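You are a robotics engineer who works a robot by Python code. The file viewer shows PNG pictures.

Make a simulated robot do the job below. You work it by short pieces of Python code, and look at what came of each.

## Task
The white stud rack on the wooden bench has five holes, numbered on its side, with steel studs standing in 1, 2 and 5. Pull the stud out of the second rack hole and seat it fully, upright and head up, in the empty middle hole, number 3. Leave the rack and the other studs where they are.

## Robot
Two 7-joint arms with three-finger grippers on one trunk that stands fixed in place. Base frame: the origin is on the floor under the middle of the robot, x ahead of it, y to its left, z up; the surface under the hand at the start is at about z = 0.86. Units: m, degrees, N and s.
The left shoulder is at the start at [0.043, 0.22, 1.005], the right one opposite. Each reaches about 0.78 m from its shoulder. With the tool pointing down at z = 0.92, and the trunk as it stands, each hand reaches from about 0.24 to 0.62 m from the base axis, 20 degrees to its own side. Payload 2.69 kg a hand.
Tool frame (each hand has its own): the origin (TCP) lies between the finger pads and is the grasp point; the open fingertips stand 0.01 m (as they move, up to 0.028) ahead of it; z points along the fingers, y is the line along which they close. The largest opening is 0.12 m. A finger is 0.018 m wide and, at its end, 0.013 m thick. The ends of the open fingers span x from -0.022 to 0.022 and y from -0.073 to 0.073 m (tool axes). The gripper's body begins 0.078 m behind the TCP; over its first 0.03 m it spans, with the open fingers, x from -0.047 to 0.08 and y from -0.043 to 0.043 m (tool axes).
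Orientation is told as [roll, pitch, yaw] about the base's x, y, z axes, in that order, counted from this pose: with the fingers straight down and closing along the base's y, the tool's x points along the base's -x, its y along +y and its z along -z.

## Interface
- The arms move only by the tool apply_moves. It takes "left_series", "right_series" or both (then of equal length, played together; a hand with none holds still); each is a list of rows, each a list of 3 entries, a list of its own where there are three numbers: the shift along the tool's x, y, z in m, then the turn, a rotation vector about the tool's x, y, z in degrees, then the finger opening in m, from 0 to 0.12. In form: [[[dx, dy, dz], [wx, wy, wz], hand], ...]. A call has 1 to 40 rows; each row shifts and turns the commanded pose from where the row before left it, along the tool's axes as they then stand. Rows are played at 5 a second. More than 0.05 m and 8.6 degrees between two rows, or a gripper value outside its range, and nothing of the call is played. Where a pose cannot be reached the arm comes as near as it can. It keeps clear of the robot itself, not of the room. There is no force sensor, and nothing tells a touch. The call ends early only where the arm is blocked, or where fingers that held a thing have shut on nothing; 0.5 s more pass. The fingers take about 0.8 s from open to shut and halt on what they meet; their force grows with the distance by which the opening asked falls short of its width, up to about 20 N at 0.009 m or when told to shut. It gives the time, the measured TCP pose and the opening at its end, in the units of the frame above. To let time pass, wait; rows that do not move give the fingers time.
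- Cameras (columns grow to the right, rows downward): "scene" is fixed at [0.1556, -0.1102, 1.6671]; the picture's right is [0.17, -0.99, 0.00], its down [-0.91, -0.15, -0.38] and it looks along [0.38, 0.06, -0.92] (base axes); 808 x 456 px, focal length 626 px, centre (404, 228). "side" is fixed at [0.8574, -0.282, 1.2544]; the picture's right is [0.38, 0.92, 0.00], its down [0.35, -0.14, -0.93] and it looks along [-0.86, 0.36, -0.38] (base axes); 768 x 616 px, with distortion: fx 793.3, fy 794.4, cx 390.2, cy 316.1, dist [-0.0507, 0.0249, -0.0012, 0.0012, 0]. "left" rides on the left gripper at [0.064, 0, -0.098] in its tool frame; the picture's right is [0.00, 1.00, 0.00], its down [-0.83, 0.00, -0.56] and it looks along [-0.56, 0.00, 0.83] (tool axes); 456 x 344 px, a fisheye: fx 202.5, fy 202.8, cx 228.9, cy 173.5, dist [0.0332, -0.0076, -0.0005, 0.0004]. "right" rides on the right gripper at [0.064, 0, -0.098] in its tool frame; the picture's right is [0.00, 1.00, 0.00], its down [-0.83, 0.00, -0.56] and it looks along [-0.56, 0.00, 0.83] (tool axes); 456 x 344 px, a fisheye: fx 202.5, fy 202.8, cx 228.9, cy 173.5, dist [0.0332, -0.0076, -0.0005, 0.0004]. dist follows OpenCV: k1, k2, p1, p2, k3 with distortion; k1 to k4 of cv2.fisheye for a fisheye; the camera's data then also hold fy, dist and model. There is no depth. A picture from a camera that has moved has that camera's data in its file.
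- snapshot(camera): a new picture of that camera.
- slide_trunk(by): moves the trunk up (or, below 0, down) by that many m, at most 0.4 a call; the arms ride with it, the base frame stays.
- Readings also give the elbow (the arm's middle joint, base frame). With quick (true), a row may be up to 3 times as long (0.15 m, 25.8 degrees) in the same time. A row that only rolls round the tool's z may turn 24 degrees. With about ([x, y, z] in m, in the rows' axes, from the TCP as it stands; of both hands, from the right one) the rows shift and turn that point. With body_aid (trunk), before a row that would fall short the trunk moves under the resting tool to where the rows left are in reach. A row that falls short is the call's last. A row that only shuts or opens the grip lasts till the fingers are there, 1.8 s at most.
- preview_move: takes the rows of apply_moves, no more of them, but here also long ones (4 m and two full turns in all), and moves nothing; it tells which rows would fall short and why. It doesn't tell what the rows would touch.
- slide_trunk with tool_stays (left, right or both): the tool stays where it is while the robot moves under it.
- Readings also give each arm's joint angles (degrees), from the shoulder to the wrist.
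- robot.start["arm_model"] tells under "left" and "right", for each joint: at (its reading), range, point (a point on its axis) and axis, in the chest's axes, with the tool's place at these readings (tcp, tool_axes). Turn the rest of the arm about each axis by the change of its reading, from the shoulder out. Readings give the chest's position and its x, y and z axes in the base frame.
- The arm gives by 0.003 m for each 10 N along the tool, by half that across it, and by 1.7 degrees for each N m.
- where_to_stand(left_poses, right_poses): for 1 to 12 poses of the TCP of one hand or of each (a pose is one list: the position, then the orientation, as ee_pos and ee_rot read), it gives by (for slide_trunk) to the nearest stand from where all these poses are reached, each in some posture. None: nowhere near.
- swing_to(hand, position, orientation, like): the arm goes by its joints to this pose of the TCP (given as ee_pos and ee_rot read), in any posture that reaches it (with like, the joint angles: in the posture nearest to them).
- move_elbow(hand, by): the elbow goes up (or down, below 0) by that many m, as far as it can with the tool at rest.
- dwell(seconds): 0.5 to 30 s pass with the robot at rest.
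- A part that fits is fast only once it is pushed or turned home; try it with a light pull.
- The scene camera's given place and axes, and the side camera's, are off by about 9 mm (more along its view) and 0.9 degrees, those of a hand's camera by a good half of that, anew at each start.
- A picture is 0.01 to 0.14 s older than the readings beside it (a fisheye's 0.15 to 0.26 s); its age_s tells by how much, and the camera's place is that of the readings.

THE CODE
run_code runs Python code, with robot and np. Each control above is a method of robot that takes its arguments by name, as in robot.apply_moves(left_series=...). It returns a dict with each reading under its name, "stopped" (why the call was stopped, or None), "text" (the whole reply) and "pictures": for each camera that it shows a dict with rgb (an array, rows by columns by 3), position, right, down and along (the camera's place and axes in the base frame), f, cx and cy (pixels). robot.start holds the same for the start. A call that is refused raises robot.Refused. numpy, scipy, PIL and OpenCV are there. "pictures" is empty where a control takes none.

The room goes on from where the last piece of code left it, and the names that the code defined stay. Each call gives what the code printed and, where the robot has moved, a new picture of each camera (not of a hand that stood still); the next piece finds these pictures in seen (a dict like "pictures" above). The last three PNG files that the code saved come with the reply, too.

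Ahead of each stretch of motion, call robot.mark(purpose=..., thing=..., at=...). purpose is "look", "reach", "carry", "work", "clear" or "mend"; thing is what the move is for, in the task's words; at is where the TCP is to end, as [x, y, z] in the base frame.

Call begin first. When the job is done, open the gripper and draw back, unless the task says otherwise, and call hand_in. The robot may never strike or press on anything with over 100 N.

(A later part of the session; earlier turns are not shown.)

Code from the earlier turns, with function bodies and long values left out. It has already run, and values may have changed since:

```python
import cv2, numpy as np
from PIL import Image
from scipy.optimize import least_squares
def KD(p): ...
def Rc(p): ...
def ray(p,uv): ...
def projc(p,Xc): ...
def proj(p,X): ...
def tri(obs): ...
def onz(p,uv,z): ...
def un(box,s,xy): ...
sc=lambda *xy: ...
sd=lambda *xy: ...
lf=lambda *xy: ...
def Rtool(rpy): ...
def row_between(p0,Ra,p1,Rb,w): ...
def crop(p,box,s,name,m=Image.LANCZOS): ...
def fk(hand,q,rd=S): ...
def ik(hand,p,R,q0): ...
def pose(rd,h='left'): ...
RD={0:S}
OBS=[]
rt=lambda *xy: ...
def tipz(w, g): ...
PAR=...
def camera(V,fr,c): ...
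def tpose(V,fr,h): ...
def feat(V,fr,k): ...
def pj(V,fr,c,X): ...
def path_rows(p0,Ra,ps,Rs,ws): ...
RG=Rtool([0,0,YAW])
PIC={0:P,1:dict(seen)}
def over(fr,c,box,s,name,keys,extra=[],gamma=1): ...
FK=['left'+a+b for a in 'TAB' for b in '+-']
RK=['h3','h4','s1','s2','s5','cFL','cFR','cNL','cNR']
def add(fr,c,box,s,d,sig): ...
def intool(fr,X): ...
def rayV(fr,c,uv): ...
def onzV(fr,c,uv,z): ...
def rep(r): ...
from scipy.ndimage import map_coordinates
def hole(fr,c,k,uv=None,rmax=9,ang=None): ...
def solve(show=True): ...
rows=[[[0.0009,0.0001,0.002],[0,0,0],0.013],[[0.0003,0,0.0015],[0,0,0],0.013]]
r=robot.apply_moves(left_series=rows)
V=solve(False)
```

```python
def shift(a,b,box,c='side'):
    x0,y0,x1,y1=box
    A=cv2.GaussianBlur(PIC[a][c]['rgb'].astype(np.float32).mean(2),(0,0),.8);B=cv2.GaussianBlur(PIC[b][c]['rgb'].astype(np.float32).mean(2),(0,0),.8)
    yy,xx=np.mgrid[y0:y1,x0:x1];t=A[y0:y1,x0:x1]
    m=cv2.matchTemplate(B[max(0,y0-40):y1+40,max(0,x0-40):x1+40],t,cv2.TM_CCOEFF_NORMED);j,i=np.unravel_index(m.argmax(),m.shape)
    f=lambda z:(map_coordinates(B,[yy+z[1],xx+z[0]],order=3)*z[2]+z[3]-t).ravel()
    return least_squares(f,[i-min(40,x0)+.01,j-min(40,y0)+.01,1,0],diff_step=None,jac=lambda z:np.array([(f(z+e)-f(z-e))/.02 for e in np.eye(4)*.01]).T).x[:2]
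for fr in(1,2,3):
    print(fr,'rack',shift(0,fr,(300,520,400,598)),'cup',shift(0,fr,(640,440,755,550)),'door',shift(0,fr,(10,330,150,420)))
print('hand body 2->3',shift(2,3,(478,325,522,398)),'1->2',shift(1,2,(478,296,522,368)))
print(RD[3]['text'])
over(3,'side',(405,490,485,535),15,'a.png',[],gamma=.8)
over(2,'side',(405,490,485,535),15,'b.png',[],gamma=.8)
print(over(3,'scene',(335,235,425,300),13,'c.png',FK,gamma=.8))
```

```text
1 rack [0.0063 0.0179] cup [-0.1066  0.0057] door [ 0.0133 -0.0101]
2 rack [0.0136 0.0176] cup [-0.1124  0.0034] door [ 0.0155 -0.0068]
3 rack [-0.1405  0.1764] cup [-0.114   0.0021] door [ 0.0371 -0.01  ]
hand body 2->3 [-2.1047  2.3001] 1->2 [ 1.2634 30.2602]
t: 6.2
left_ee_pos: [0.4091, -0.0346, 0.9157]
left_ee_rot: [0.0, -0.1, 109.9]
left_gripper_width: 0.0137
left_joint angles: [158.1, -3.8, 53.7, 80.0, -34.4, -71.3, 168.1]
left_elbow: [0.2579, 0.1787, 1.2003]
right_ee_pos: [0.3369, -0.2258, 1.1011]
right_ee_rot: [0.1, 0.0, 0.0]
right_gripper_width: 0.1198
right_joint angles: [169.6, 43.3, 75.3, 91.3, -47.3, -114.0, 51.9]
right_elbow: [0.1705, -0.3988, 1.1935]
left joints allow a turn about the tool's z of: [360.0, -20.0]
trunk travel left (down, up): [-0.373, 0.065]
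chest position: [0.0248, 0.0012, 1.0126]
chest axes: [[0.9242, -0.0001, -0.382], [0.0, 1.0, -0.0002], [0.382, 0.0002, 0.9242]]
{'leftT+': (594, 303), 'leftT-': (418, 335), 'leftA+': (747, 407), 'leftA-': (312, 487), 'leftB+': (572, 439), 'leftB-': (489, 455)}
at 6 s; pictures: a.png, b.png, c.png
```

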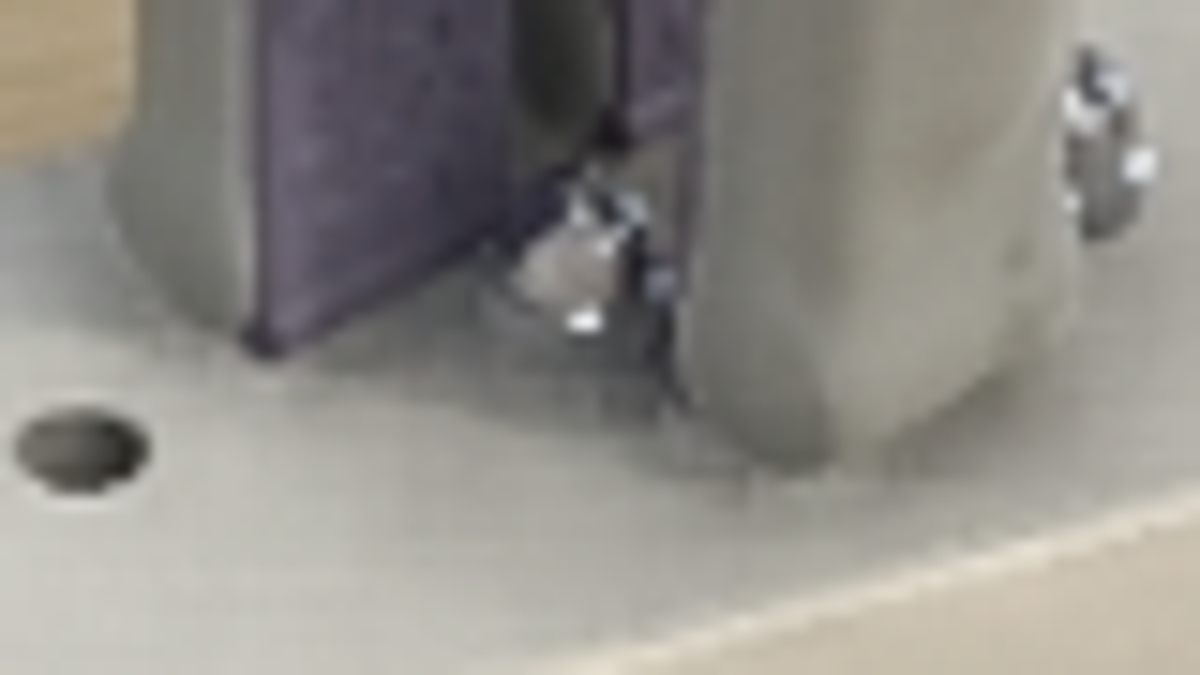

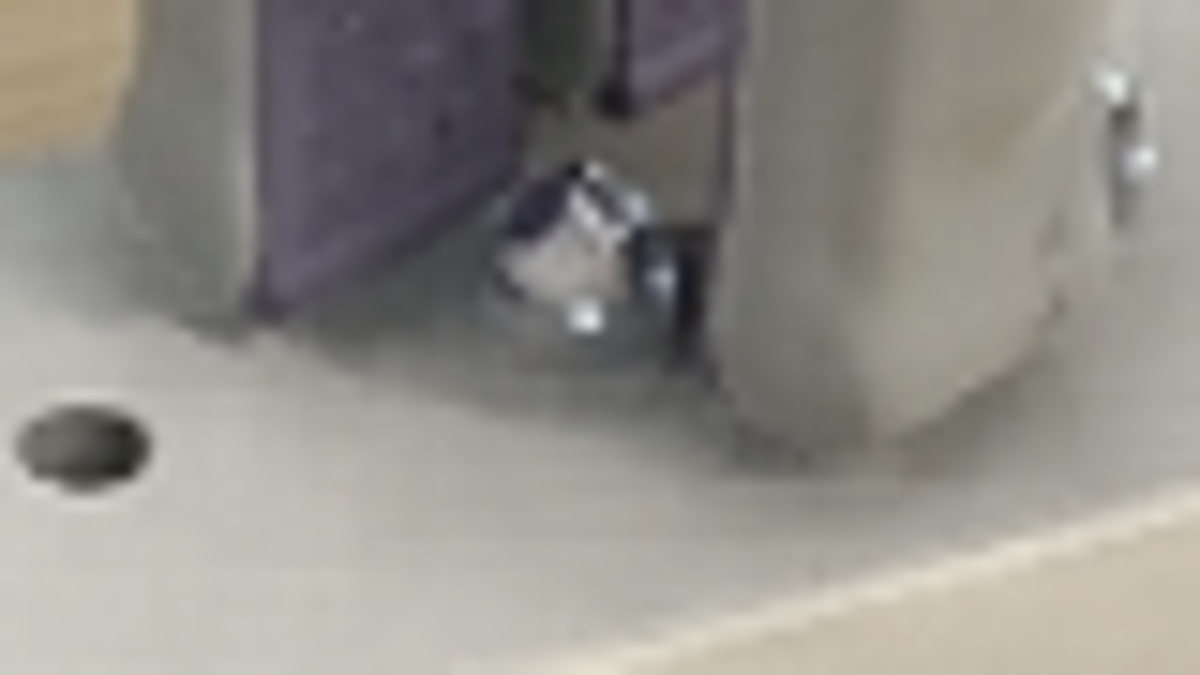

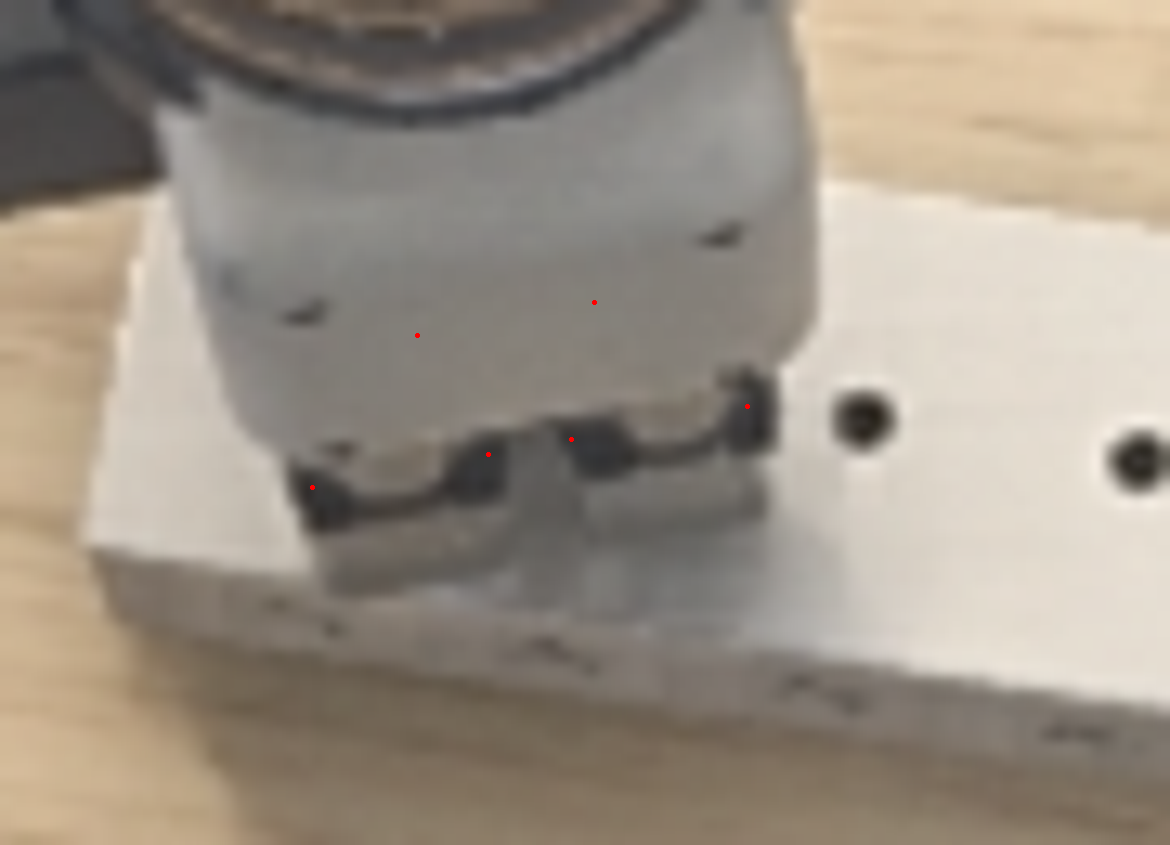

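```python
robot.mark(purpose='reach',thing='stud in the second rack hole',at=[0.409,-0.036,0.9155])
WG=0.003
rows=[[[0.0002,0,-0.0007],[0,0,0],WG],[[0,0,0],[0,0,0],WG],[[0,0,0],[0,0,0],WG]]
r=robot.apply_moves(left_series=rows);RD[4]=r;rep(r)
def grab(fr):
    PIC[fr]={}
    for c in('left','side','scene'):
        q=robot.snapshot(camera=c);PIC[fr][c]=q['pictures'][c]
    return q
q=grab(4);print(q['text'])
for k in('h3','h4'):
    uv,d=hole(4,'left',k);print(uv,d);OBS.append((4,'left',k,tuple(uv),0.15))
V=solve(False)
print('rack',shift(0,4,(300,520,400,598)))
print(over(4,'left',(190,100,280,180),13,'a.png',['s2'],gamma=.7))
over(4,'side',(405,480,485,535),15,'b.png',['s2'],gamma=.7)
print(intool(4,feat(V,4,'h2')),tpose(V,4,'left')[0])
```

```text
None 7.2 [0.4089, -0.0349, 0.9152] [0.0, -0.1, 110.0] 0.0091 [158.2, -3.8, 53.7, 80.1, -34.4, -71.1, 168.2]
taken
[246.9896 107.6421] 0.006534198033651926
[264.0153  66.6487] 0.006595754153814022
  res 0 side cNR [ 0.2286 -1.3658]
  res 0 side rightA- [-1.6635  0.332 ]
  res 1 side leftA+ [ 0.7789 -0.2086]
rack [-0.1527  0.1777]
{'s2': (553, 618)}
[ 0.0065 -0.0001  0.0284] [ 0.4088 -0.0359  0.9151]
at 7 s; pictures: scene, left, side, a.png, b.png
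```

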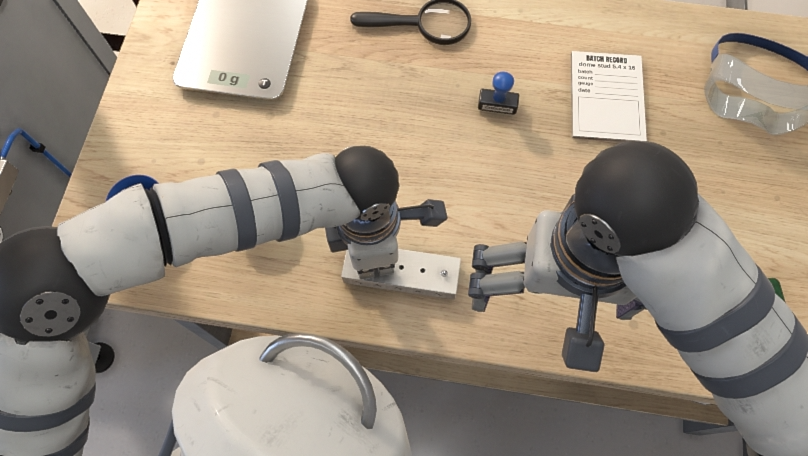

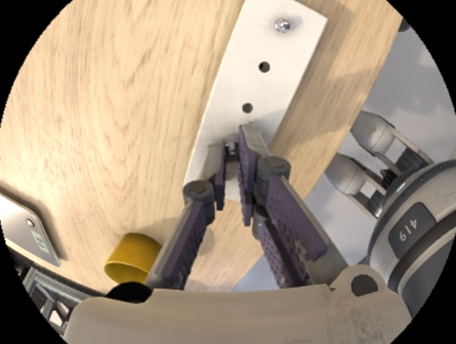

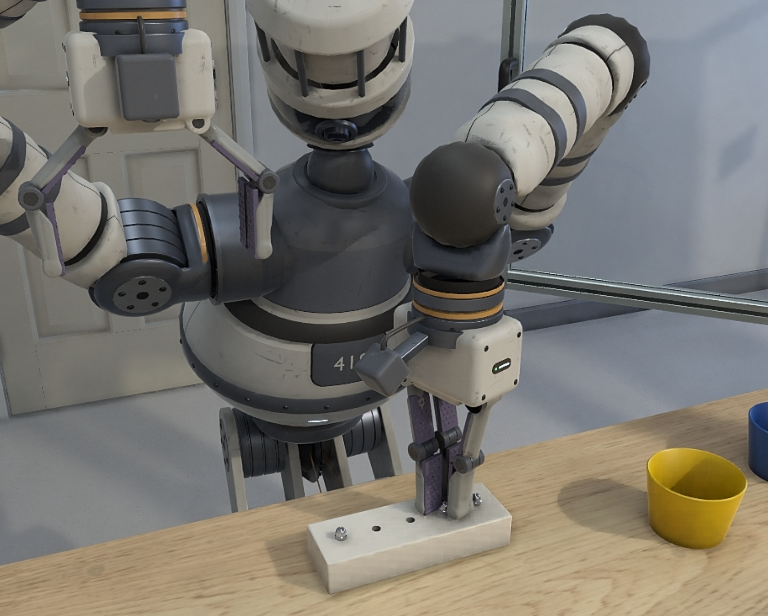

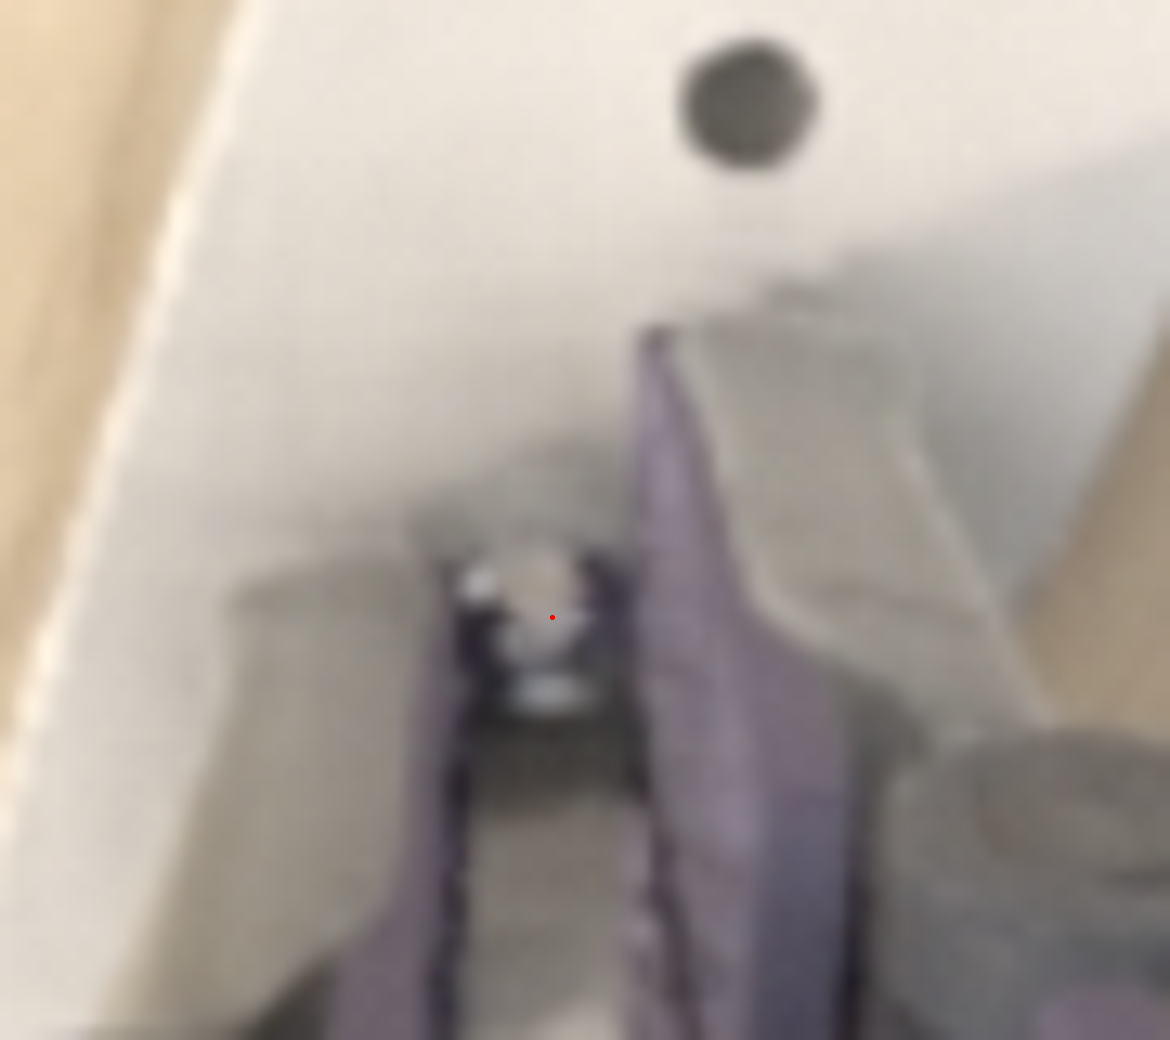

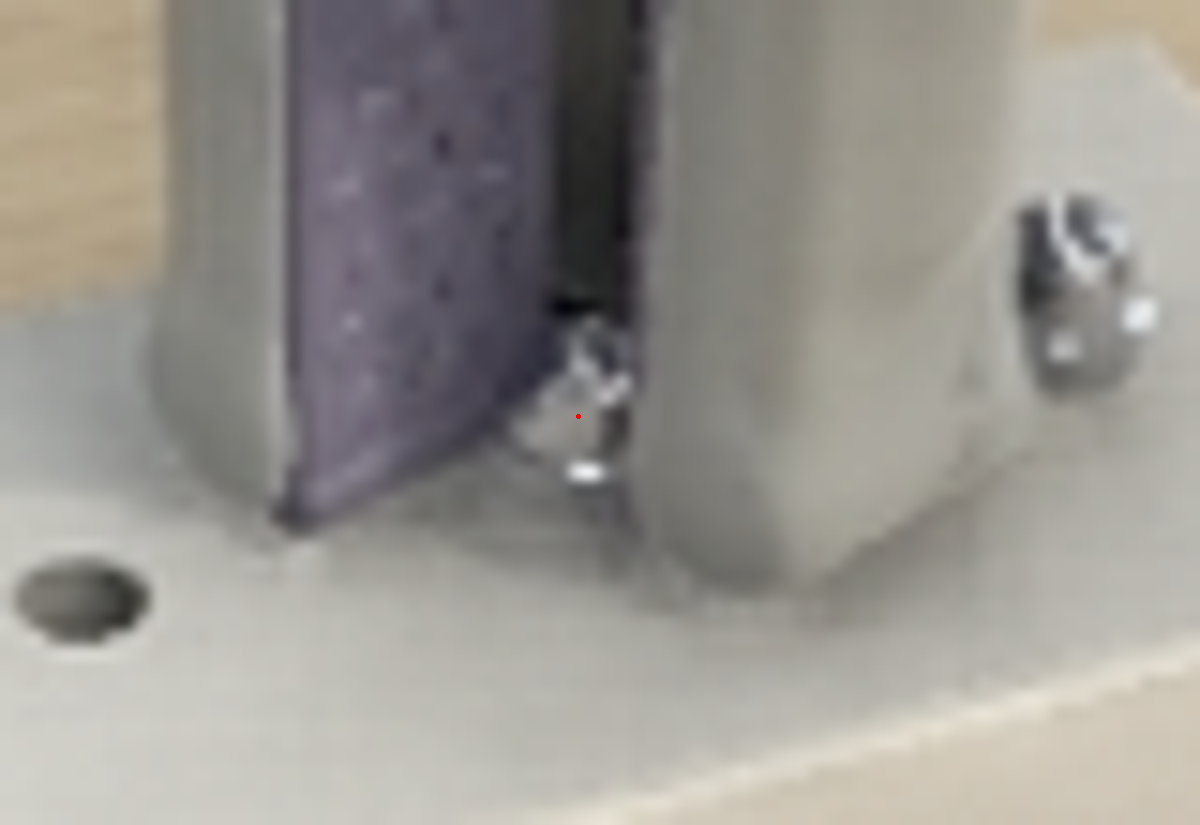

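```python
robot.mark(purpose='work',thing='pull the stud out of the second rack hole',at=[0.409,-0.036,0.939])
rows=[[[0,0,-d],[0,0,0],WG] for d in(0.002,0.003,0.004,0.005,0.005,0.004,0.002)]
r=robot.apply_moves(left_series=rows);RD[5]=r;rep(r)
q=grab(5)
for k in('h3','h4'):
    uv,d=hole(5,'left',k);print(uv,d);OBS.append((5,'left',k,tuple(uv),0.15))
V=solve(False)
print('rack',shift(0,5,(300,520,400,598)))
def studpts(fr,xy=(0.0065,-0.0001)):
    p,R=tpose(V,fr,'left');return [p+R@[xy[0],xy[1],z] for z in(0.0249,0.0284,0.0444)]
print(over(5,'left',(200,90,270,170),14,'a.png',['h2'],studpts(5),gamma=.7))
over(5,'side',(405,460,485,535),15,'b.png',['h2'],studpts(5),gamma=.8)
print(intool(5,feat(V,5,'h2')),tpose(V,5,'left')[0])
```

```text
stopped in row 7 (left hand): the held thing left the tool; the commanded pose is now the measured one 9.1 [0.4101, -0.0372, 0.9379] [-0.1, -0.1, 109.9] 0.0026 [159.7, -4.2, 54.5, 76.9, -32.7, -74.9, 166.8]
[244.1843 102.1071] 0.006455056369593676
[258.4786  67.2995] 0.006468212722110706
  res 0 side cNR [ 0.2402 -1.3984]
  res 0 side rightA- [-1.7302  0.3392]
  res 1 side leftA+ [ 0.7957 -0.2077]
rack [-0.1195  0.1865]
{'h2': (447, 629)}
[0.0043 0.0001 0.0514] [ 0.4097 -0.0377  0.9381]
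at 9 s; pictures: scene, left, side, a.png, b.png
```

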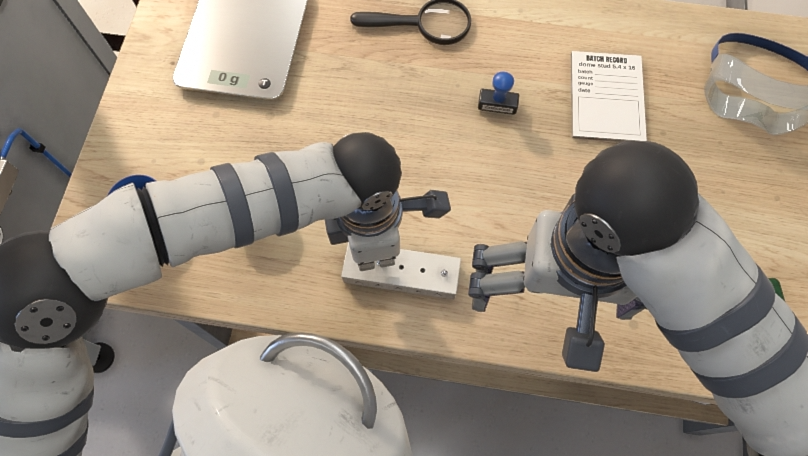

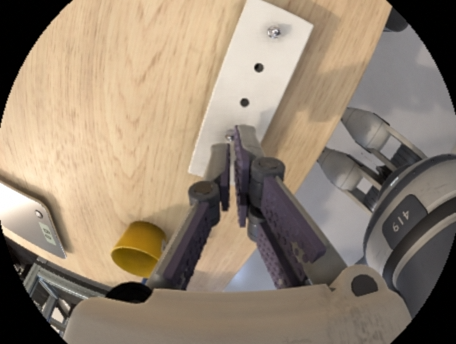

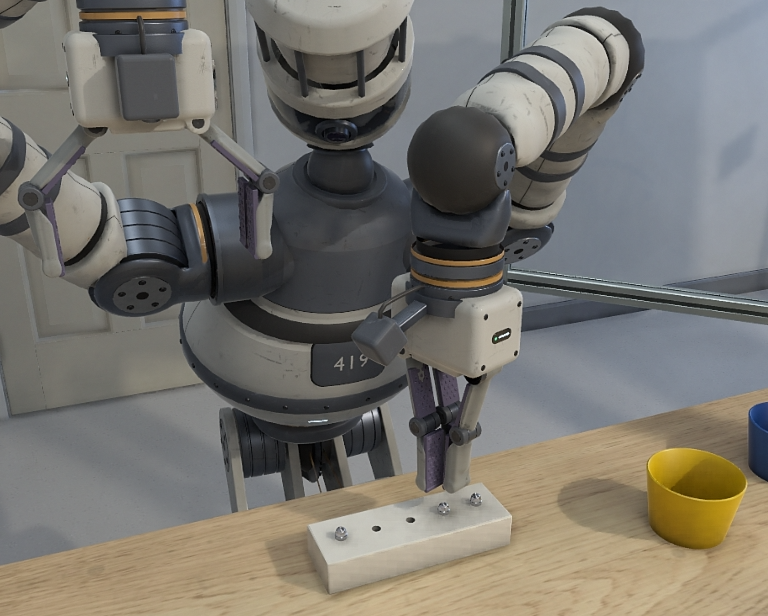

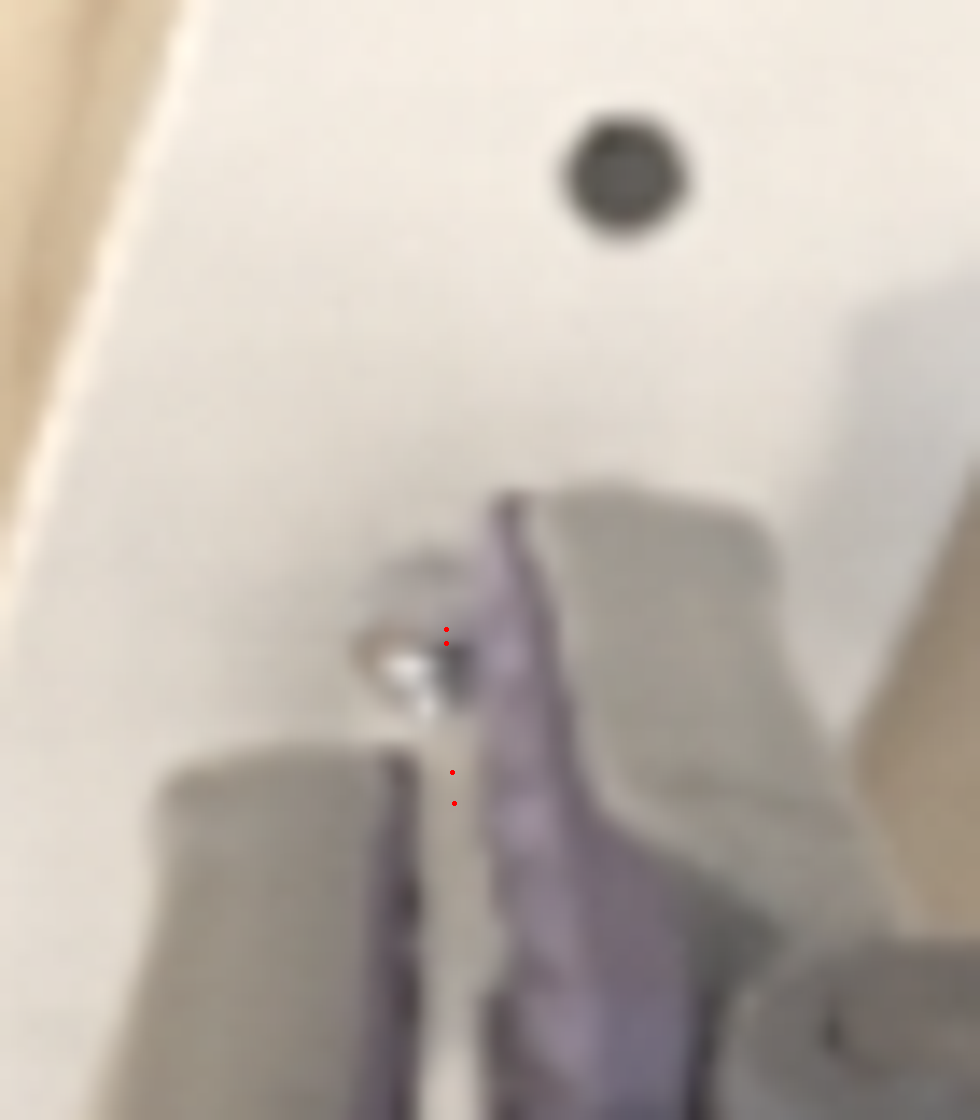

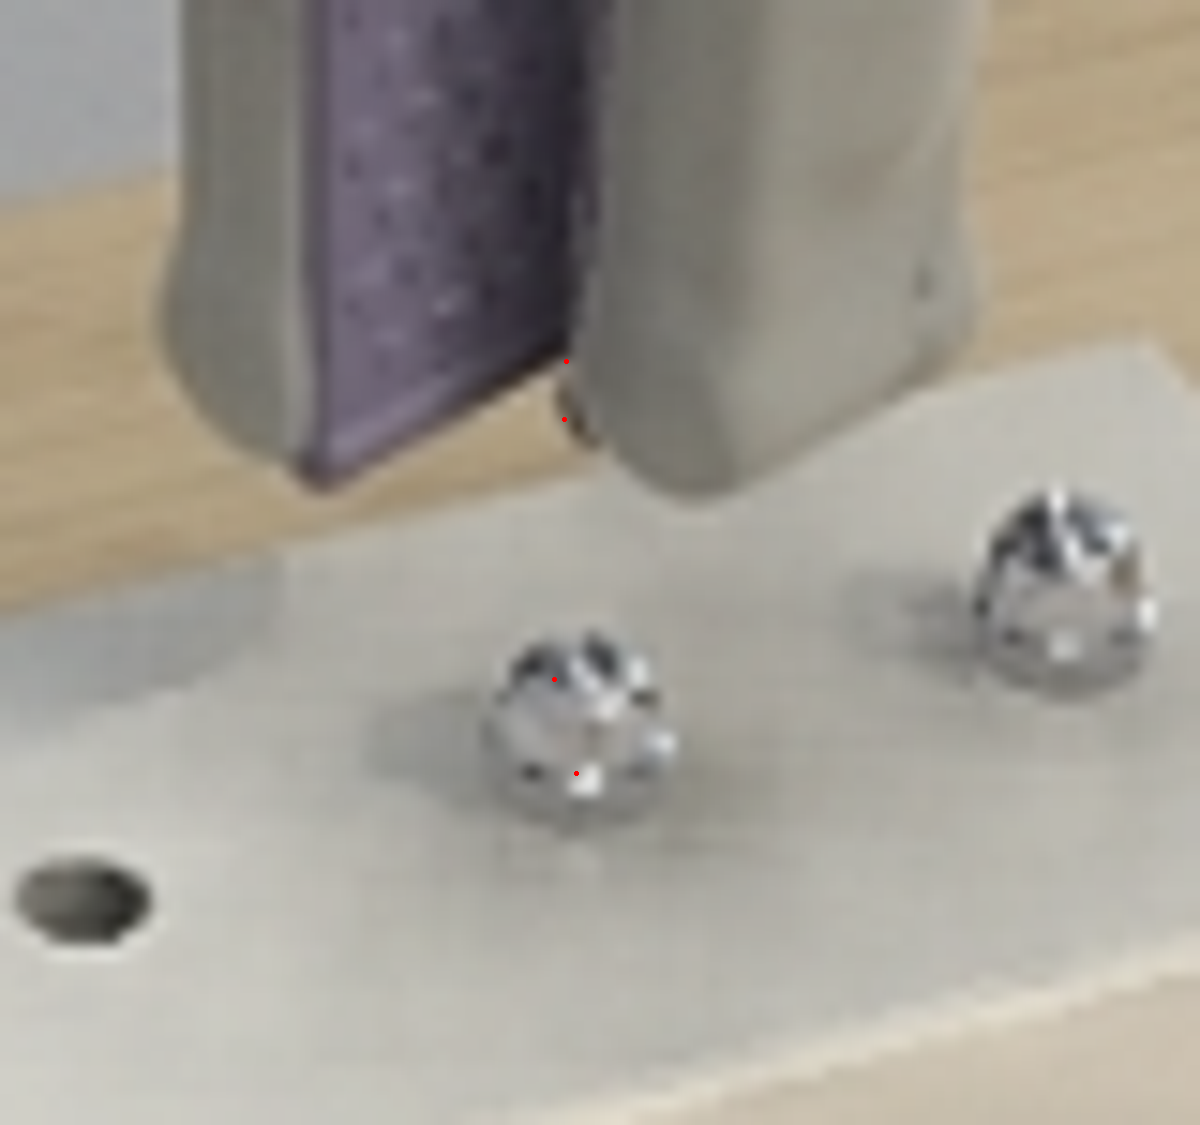

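```python
print(RD[5]['text'])
def mont(items,name,s,gamma=1):
    ims=[]
    for fr,c,box in items:
        a=(255*(PIC[fr][c]['rgb']/255.)**gamma).astype(np.uint8)
        im=Image.fromarray(a).crop(box);ims.append(im.resize((im.width*s,im.height*s),Image.BICUBIC))
    o=Image.new('RGB',(sum(i.width for i in ims),max(i.height for i in ims)));x=0
    for i in ims:o.paste(i,(x,0));x+=i.width
    o.save(name)
mont([(0,'side',(36,245,72,285)),(0,'side',(245,228,281,268))],'a.png',18,.8)
mont([(0,'side',(329,521,353,547)),(0,'side',(432,495,456,521)),(5,'side',(432,495,456,521))],'b.png',20)
mont([(3,'side',(400,420,490,530)),(4,'side',(400,420,490,530)),(5,'side',(398,394,488,504))],'c.png',6,.8)
for fr in range(6):
    p,R=fk('left',RD[fr]['left_joint angles'],RD[fr]);p2,_=fk('left',RD[fr]['left_joint angles'])
    print(fr,np.array(RD[fr]['left_ee_pos']),tpose(V,fr,'left')[0],p2,RD[fr]['chest position'],RD[fr]['right_ee_pos'])
q=np.array(RD[4]['left_joint angles']);
def tipfk(q):
    p,R=fk('left',q);return p+R@[0.0065,0,0.027]
J=np.array([RG.T@(tipfk(q+e*.1)-tipfk(q)) for e in np.eye(7)]).T*1000;print('mm per 0.1deg, tool axes\n',J)
g=PIC[2]['left']['rgb'].mean(2);print(np.round(g[14:34,272:293]).astype(int))
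```

```text
t: 9.1
left_ee_pos: [0.4101, -0.0372, 0.9379]
left_ee_rot: [-0.1, -0.1, 109.9]
left_gripper_width: 0.0026
left_joint angles: [159.7, -4.2, 54.5, 76.9, -32.7, -74.9, 166.8]
left_elbow: [0.2503, 0.1753, 1.2059]
right_ee_pos: [0.3372, -0.226, 1.1013]
right_ee_rot: [0.1, 0.0, 0.0]
right_gripper_width: 0.1198
right_joint angles: [169.7, 43.3, 75.3, 91.2, -47.2, -114.0, 51.9]
right_elbow: [0.1705, -0.3988, 1.1935]
left joints allow a turn about the tool's z of: [360.0, -20.0]
trunk travel left (down, up): [-0.373, 0.065]
chest position: [0.0252, 0.001, 1.0125]
chest axes: [[0.9239, 0.0, -0.3826], [0.0, 1.0, 0.0], [0.3826, 0.0, 0.9239]]
stopped in row 7 (left hand): the held thing left the tool; the commanded pose is now the measured one
0 [0.395  0.0905 1.085 ] [0.3953 0.0908 1.0846] [0.3968 0.0905 1.0842] [0.0255, -0.0006, 1.0121] [0.3373, -0.226, 1.1012]
1 [ 0.4092 -0.0359  0.9395] [ 0.409  -0.0356  0.9398] [ 0.4098 -0.0369  0.9383] [0.0249, 0.0005, 1.0132] [0.3372, -0.226, 1.1012]
2 [ 0.409  -0.0341  0.9166] [ 0.4087 -0.0343  0.917 ] [ 0.4097 -0.0355  0.917 ] [0.0252, 0.001, 1.0125] [0.3373, -0.226, 1.1012]
3 [ 0.4091 -0.0346  0.9157] [ 0.4091 -0.0354  0.9157] [ 0.41   -0.0364  0.9147] [0.0248, 0.0012, 1.0126] [0.3369, -0.2258, 1.1011]
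4 [ 0.4089 -0.0349  0.9152] [ 0.4089 -0.0357  0.915 ] [ 0.4101 -0.0369  0.9149] [0.0249, 0.0011, 1.0125] [0.337, -0.2259, 1.1013]
5 [ 0.4101 -0.0372  0.9379] [ 0.4097 -0.0377  0.9381] [ 0.4104 -0.0386  0.9377] [0.0252, 0.001, 1.0125] [0.3372, -0.226, 1.1013]
mm per 0.1deg, tool axes
 [[ 0.0694 -0.1759  0.4475 -0.3544  0.0844  0.4226  0.0001]
 [-0.1906 -0.4043  0.5262  0.4321  0.396  -0.089  -0.0113]
 [-0.6431 -0.3279 -0.277   0.3916 -0.0025 -0.0124 -0.    ]]
[[198 196 195 193 192 192 192 193 189 188 183 186 186 188 188 189 190 191
  193 193 194]
 [192 190 188 187 186 186 183 186 185 183 183 184 183 182 181 178 180 181
  181 182 181]
 [192 185 183 179 176 174 161 157 161 164 173 176 179 181 179 171 169 171
  172 173 174]
 [191 185 179 173 163 150 152 163 160 145 139 148 159 170 173 171 167 167
  169 171 170]
 [190 186 178 160 144 142 157 166 162 148 142 137 137 143 145 148 157 164
  164 166 168]
 [189 184 174 149 137 143 155 155 151 149 150 151 143 136 132 138 151 157
  156 161 162]
 [186 178 161 142 141 152 157 145 141 147 148 175 184 153 116 126 137 151
  153 155 158]
 [185 174 153 148 149 154 160 164 184 196 175 185 226 215 139 114 125 144
  150 152 156]
 [185 174 162 185 161 154 162 189 240 248 206 152 164 186 160 122 109 132
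  149 152 154]
 [186 172 167 217 171 157 160 177 227 238 196 130 116 126 116  94  89 120
  148 153 156]
 [185 172 165 219 187 162 162 155 167 167 131 101 123 122  89  71  77 115
  148 155 157]
 [187 178 166 218 226 184 165 152 130 128 133 122 111  99  78  63  80 124
  151 158 159]
 [188 180 166 188 209 184 166 163 147 159 200 190 131  93  82  94 122 152
  158 156 158]
 [188 185 172 157 152 145 152 164 163 163 176 175 145 121 120 150 170 167
  161 159 163]
 [191 188 182 168 144 125 128 150 165 169 172 171 168 163 159 158 161 164
  165 164 168]
 [192 192 187 181 172 154 142 142 151 154 163 163 158 153 150 155 162 168
  169 173 178]
 [196 193 189 187 185 183 176 169 156 128 132 149 147 141 160 176 177 177
  179 182 187]
 [199 197 193 189 189 191 195 192 186 168 169 184 178 168 178 185 185 185
  188 191 193]
 [203 202 196 193 192 193 197 197 197 193 195 196 192 181 184 186 187 191
  193 195 197]
 [207 206 202 199 196 196 199 198 199 200 198 198 195 186 187 188 189 192
  196 200 202]]
at 9 s; pictures: a.png, b.png, c.png
```

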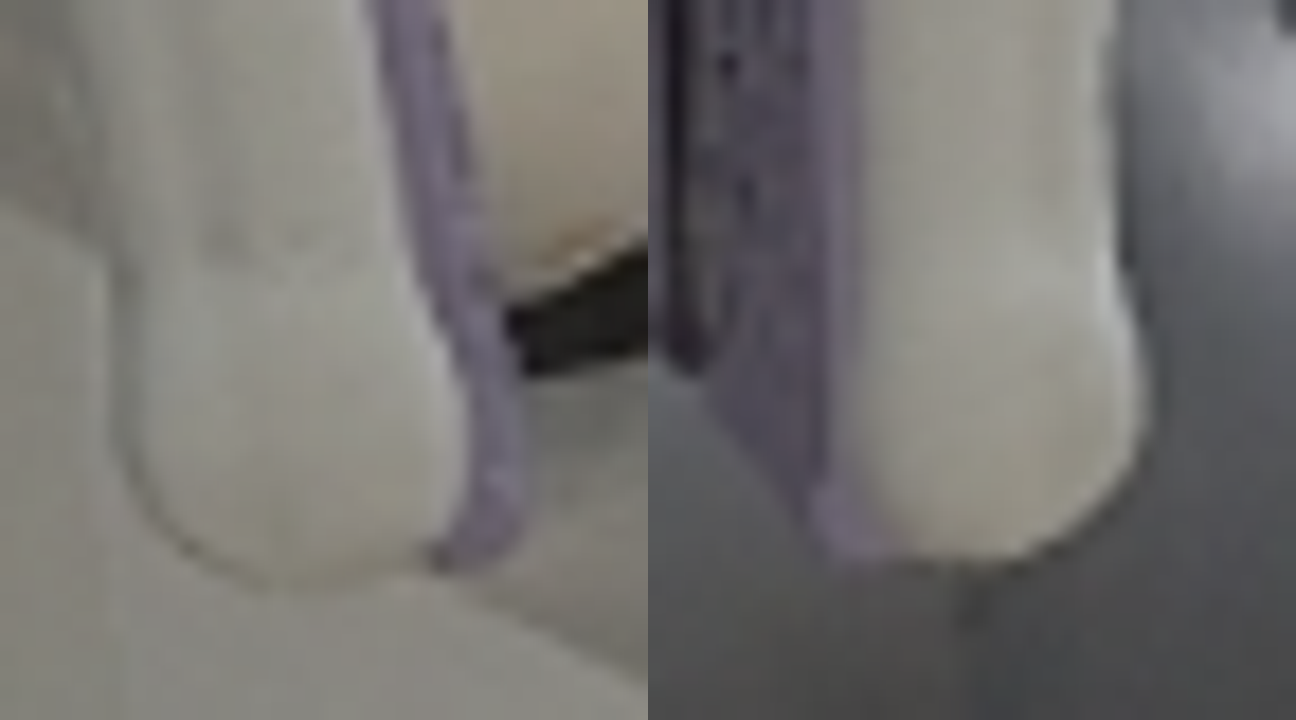

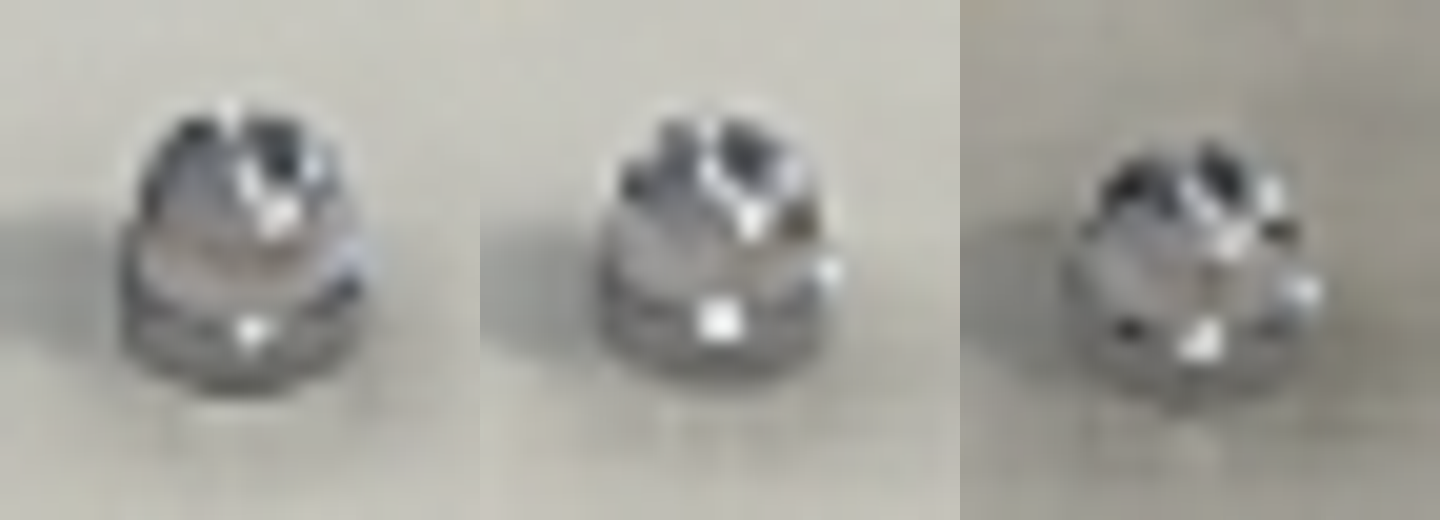

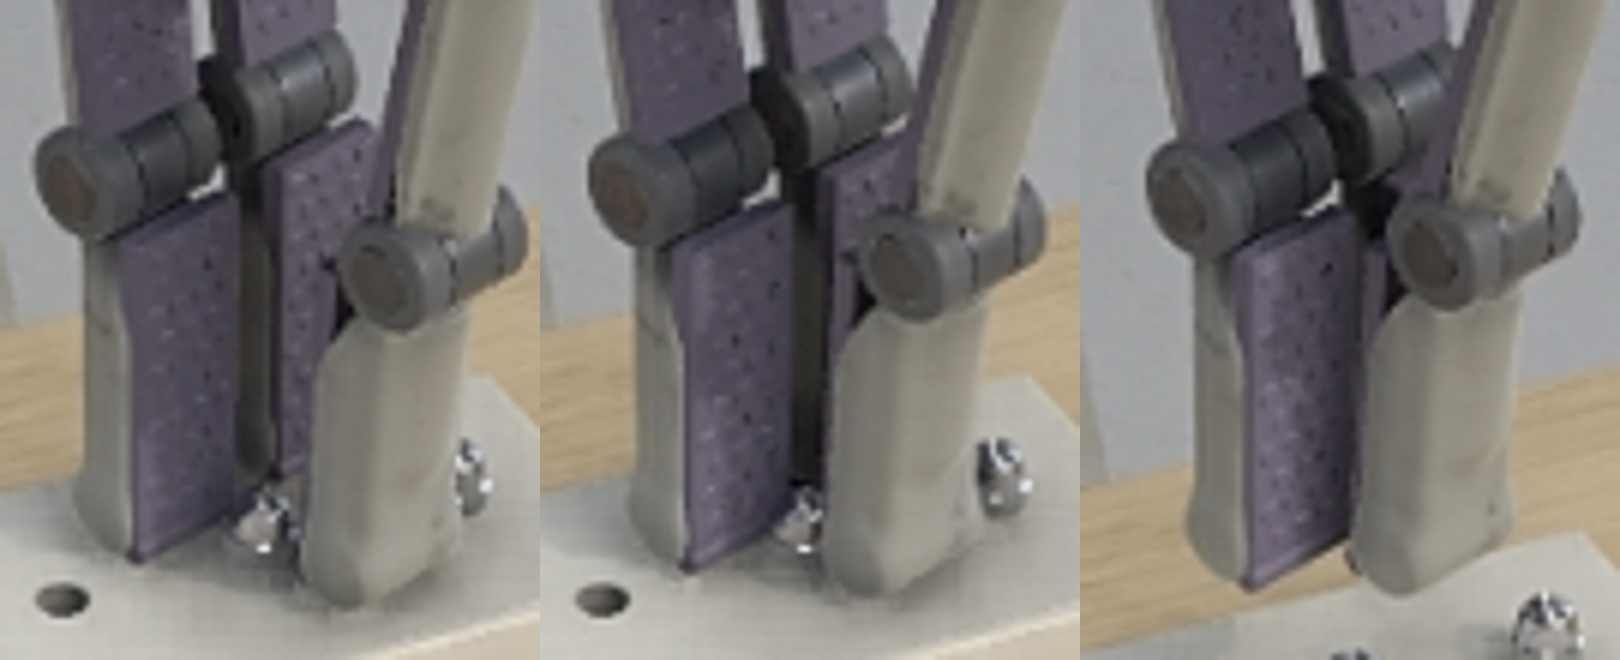

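```python
def track(fr,ks=('h3','h4')):
    ob=[(k,hole(fr,'left',k)[0]) for k in ks]
    sg=np.array([.0007]*3+[.0015]*3)
    def f(z):
        V['nleft%s'%fr]=z*sg
        return np.concatenate([z]+[(pj(V,fr,'left',feat(V,fr,k))[0]-uv)/.1 for k,uv in ob])
    s=least_squares(f,np.zeros(6));f(s.x)
    print(fr,'tcp',tpose(V,fr,'left')[0],'h2',intool(fr,feat(V,fr,'h2'))*1000,'h3',intool(fr,feat(V,fr,'h3'))*1000,'rack px',shift(0,fr,(300,520,385,598)))
def step(fr,rows,ks=('h3','h4')):
    r=robot.apply_moves(left_series=rows);RD[fr]=r;rep(r);grab(fr);track(fr,ks)
robot.mark(purpose='mend',thing='stud in the second rack hole',at=[0.409,-0.036,0.9155])
step(6,[[[0,0,d],[0,0,0],0.016] for d in(0.001,0.003,0.004,0.002)])
print(over(6,'left',(200,95,270,170),14,'a.png',['s2','h2'],gamma=.7))
print(over(6,'side',(405,470,485,535),15,'b.png',['s2','h2'],gamma=.8))
```

```text
None 10.6 [0.4087, -0.038, 0.9312] [-0.1, -0.1, 109.9] 0.0158 [159.6, -4.2, 53.9, 78.5, -32.9, -73.2, 167.2]
6 tcp [ 0.4083 -0.0375  0.9308] h2 [ 5.1083 -1.1554 44.1358] h3 [31.2648  8.3972 44.0645] rack px [-0.1131  0.1618]
{'s2': (428, 626), 'h2': (427, 599)}
{'s2': (579, 567), 'h2': (577, 624)}
at 11 s; pictures: scene, left, side, a.png, b.png
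```

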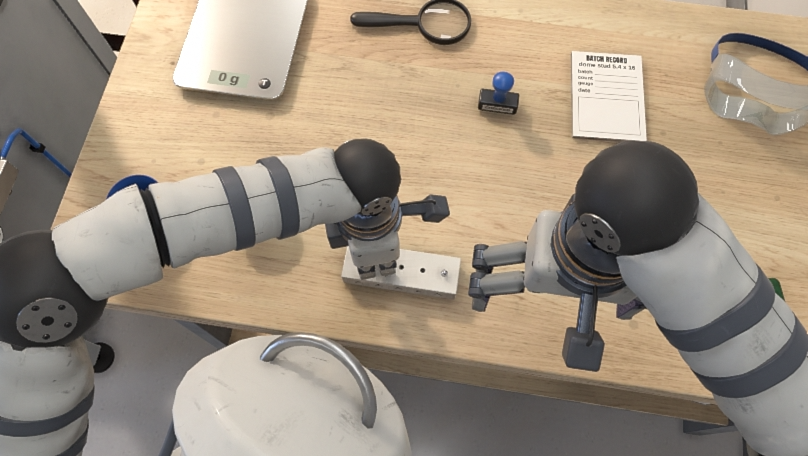

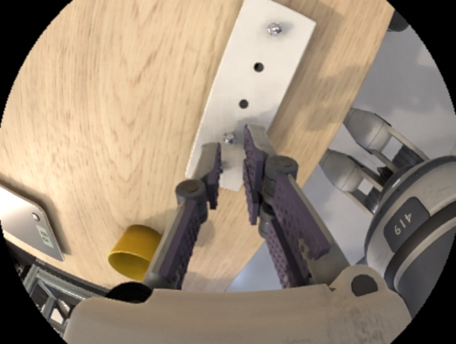

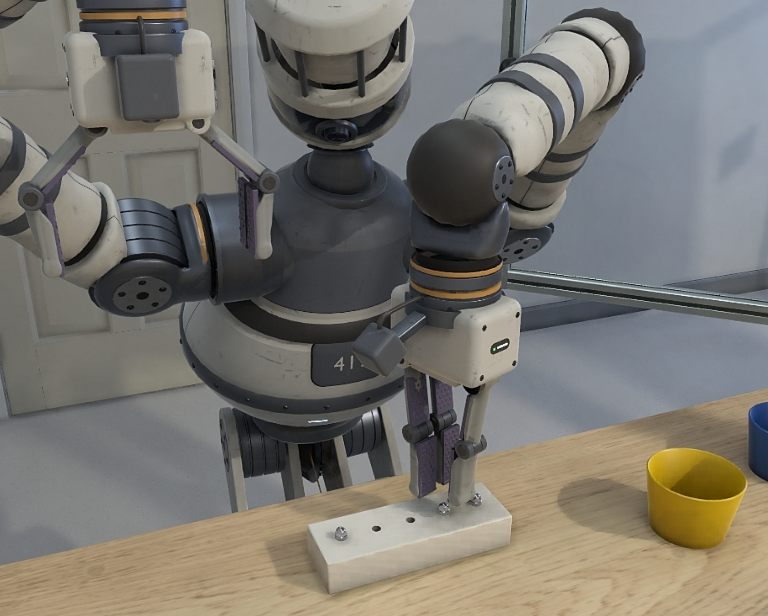

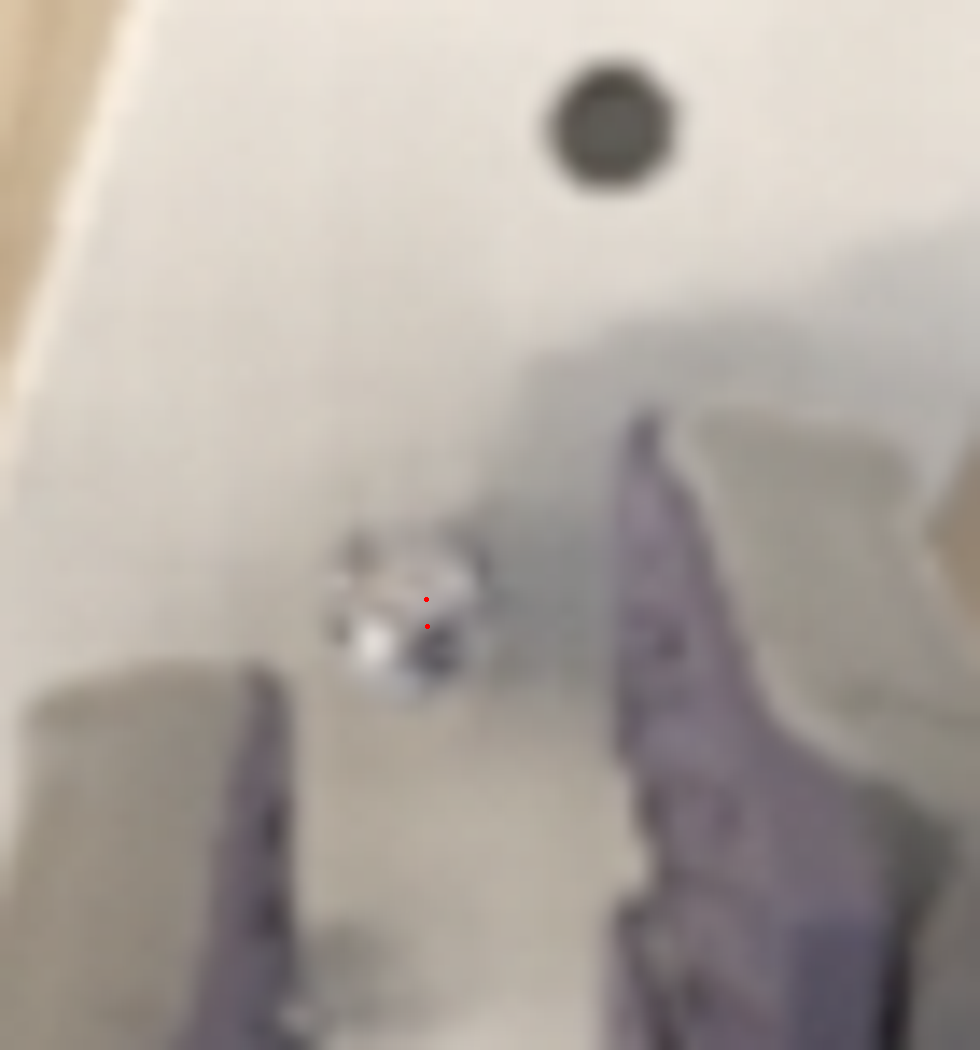

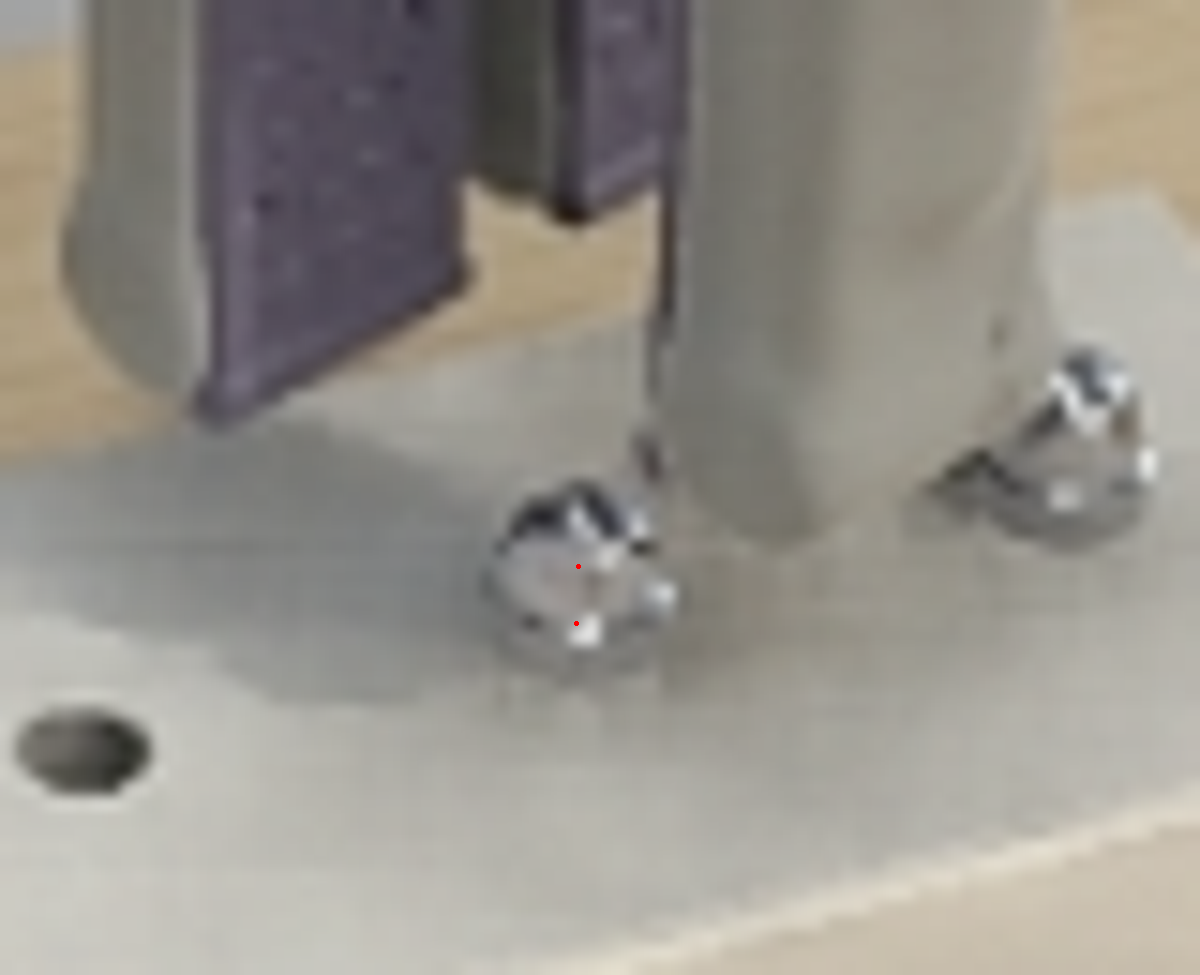

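```python
step(7,[[[0,-0.0003,0.003],[0,0,0],0.016],[[0,-0.0004,0.005],[0,0,0],0.016],[[0,-0.0002,0.003],[0,0,0],0.016],[[0,0,0.0015],[0,0,0],0.016]])
print(over(7,'left',(200,95,270,170),14,'a.png',['s2','h2'],gamma=.7))
print(over(7,'side',(405,470,485,535),15,'b.png',['s2','h2'],gamma=.8))
```

```text
None 11.6 [0.4105, -0.0378, 0.9165] [0.0, -0.1, 109.9] 0.0158 [158.6, -4.6, 53.0, 79.2, -33.3, -71.3, 167.3]
7 tcp [ 0.4106 -0.0372  0.9168] h2 [ 4.5068  1.0338 30.1897] h3 [30.6636 10.5857 30.1383] rack px [-0.111   0.1773]
{'s2': (477, 755), 'h2': (475, 722)}
{'s2': (579, 567), 'h2': (577, 624)}
at 12 s; pictures: scene, left, side, a.png, b.png
```

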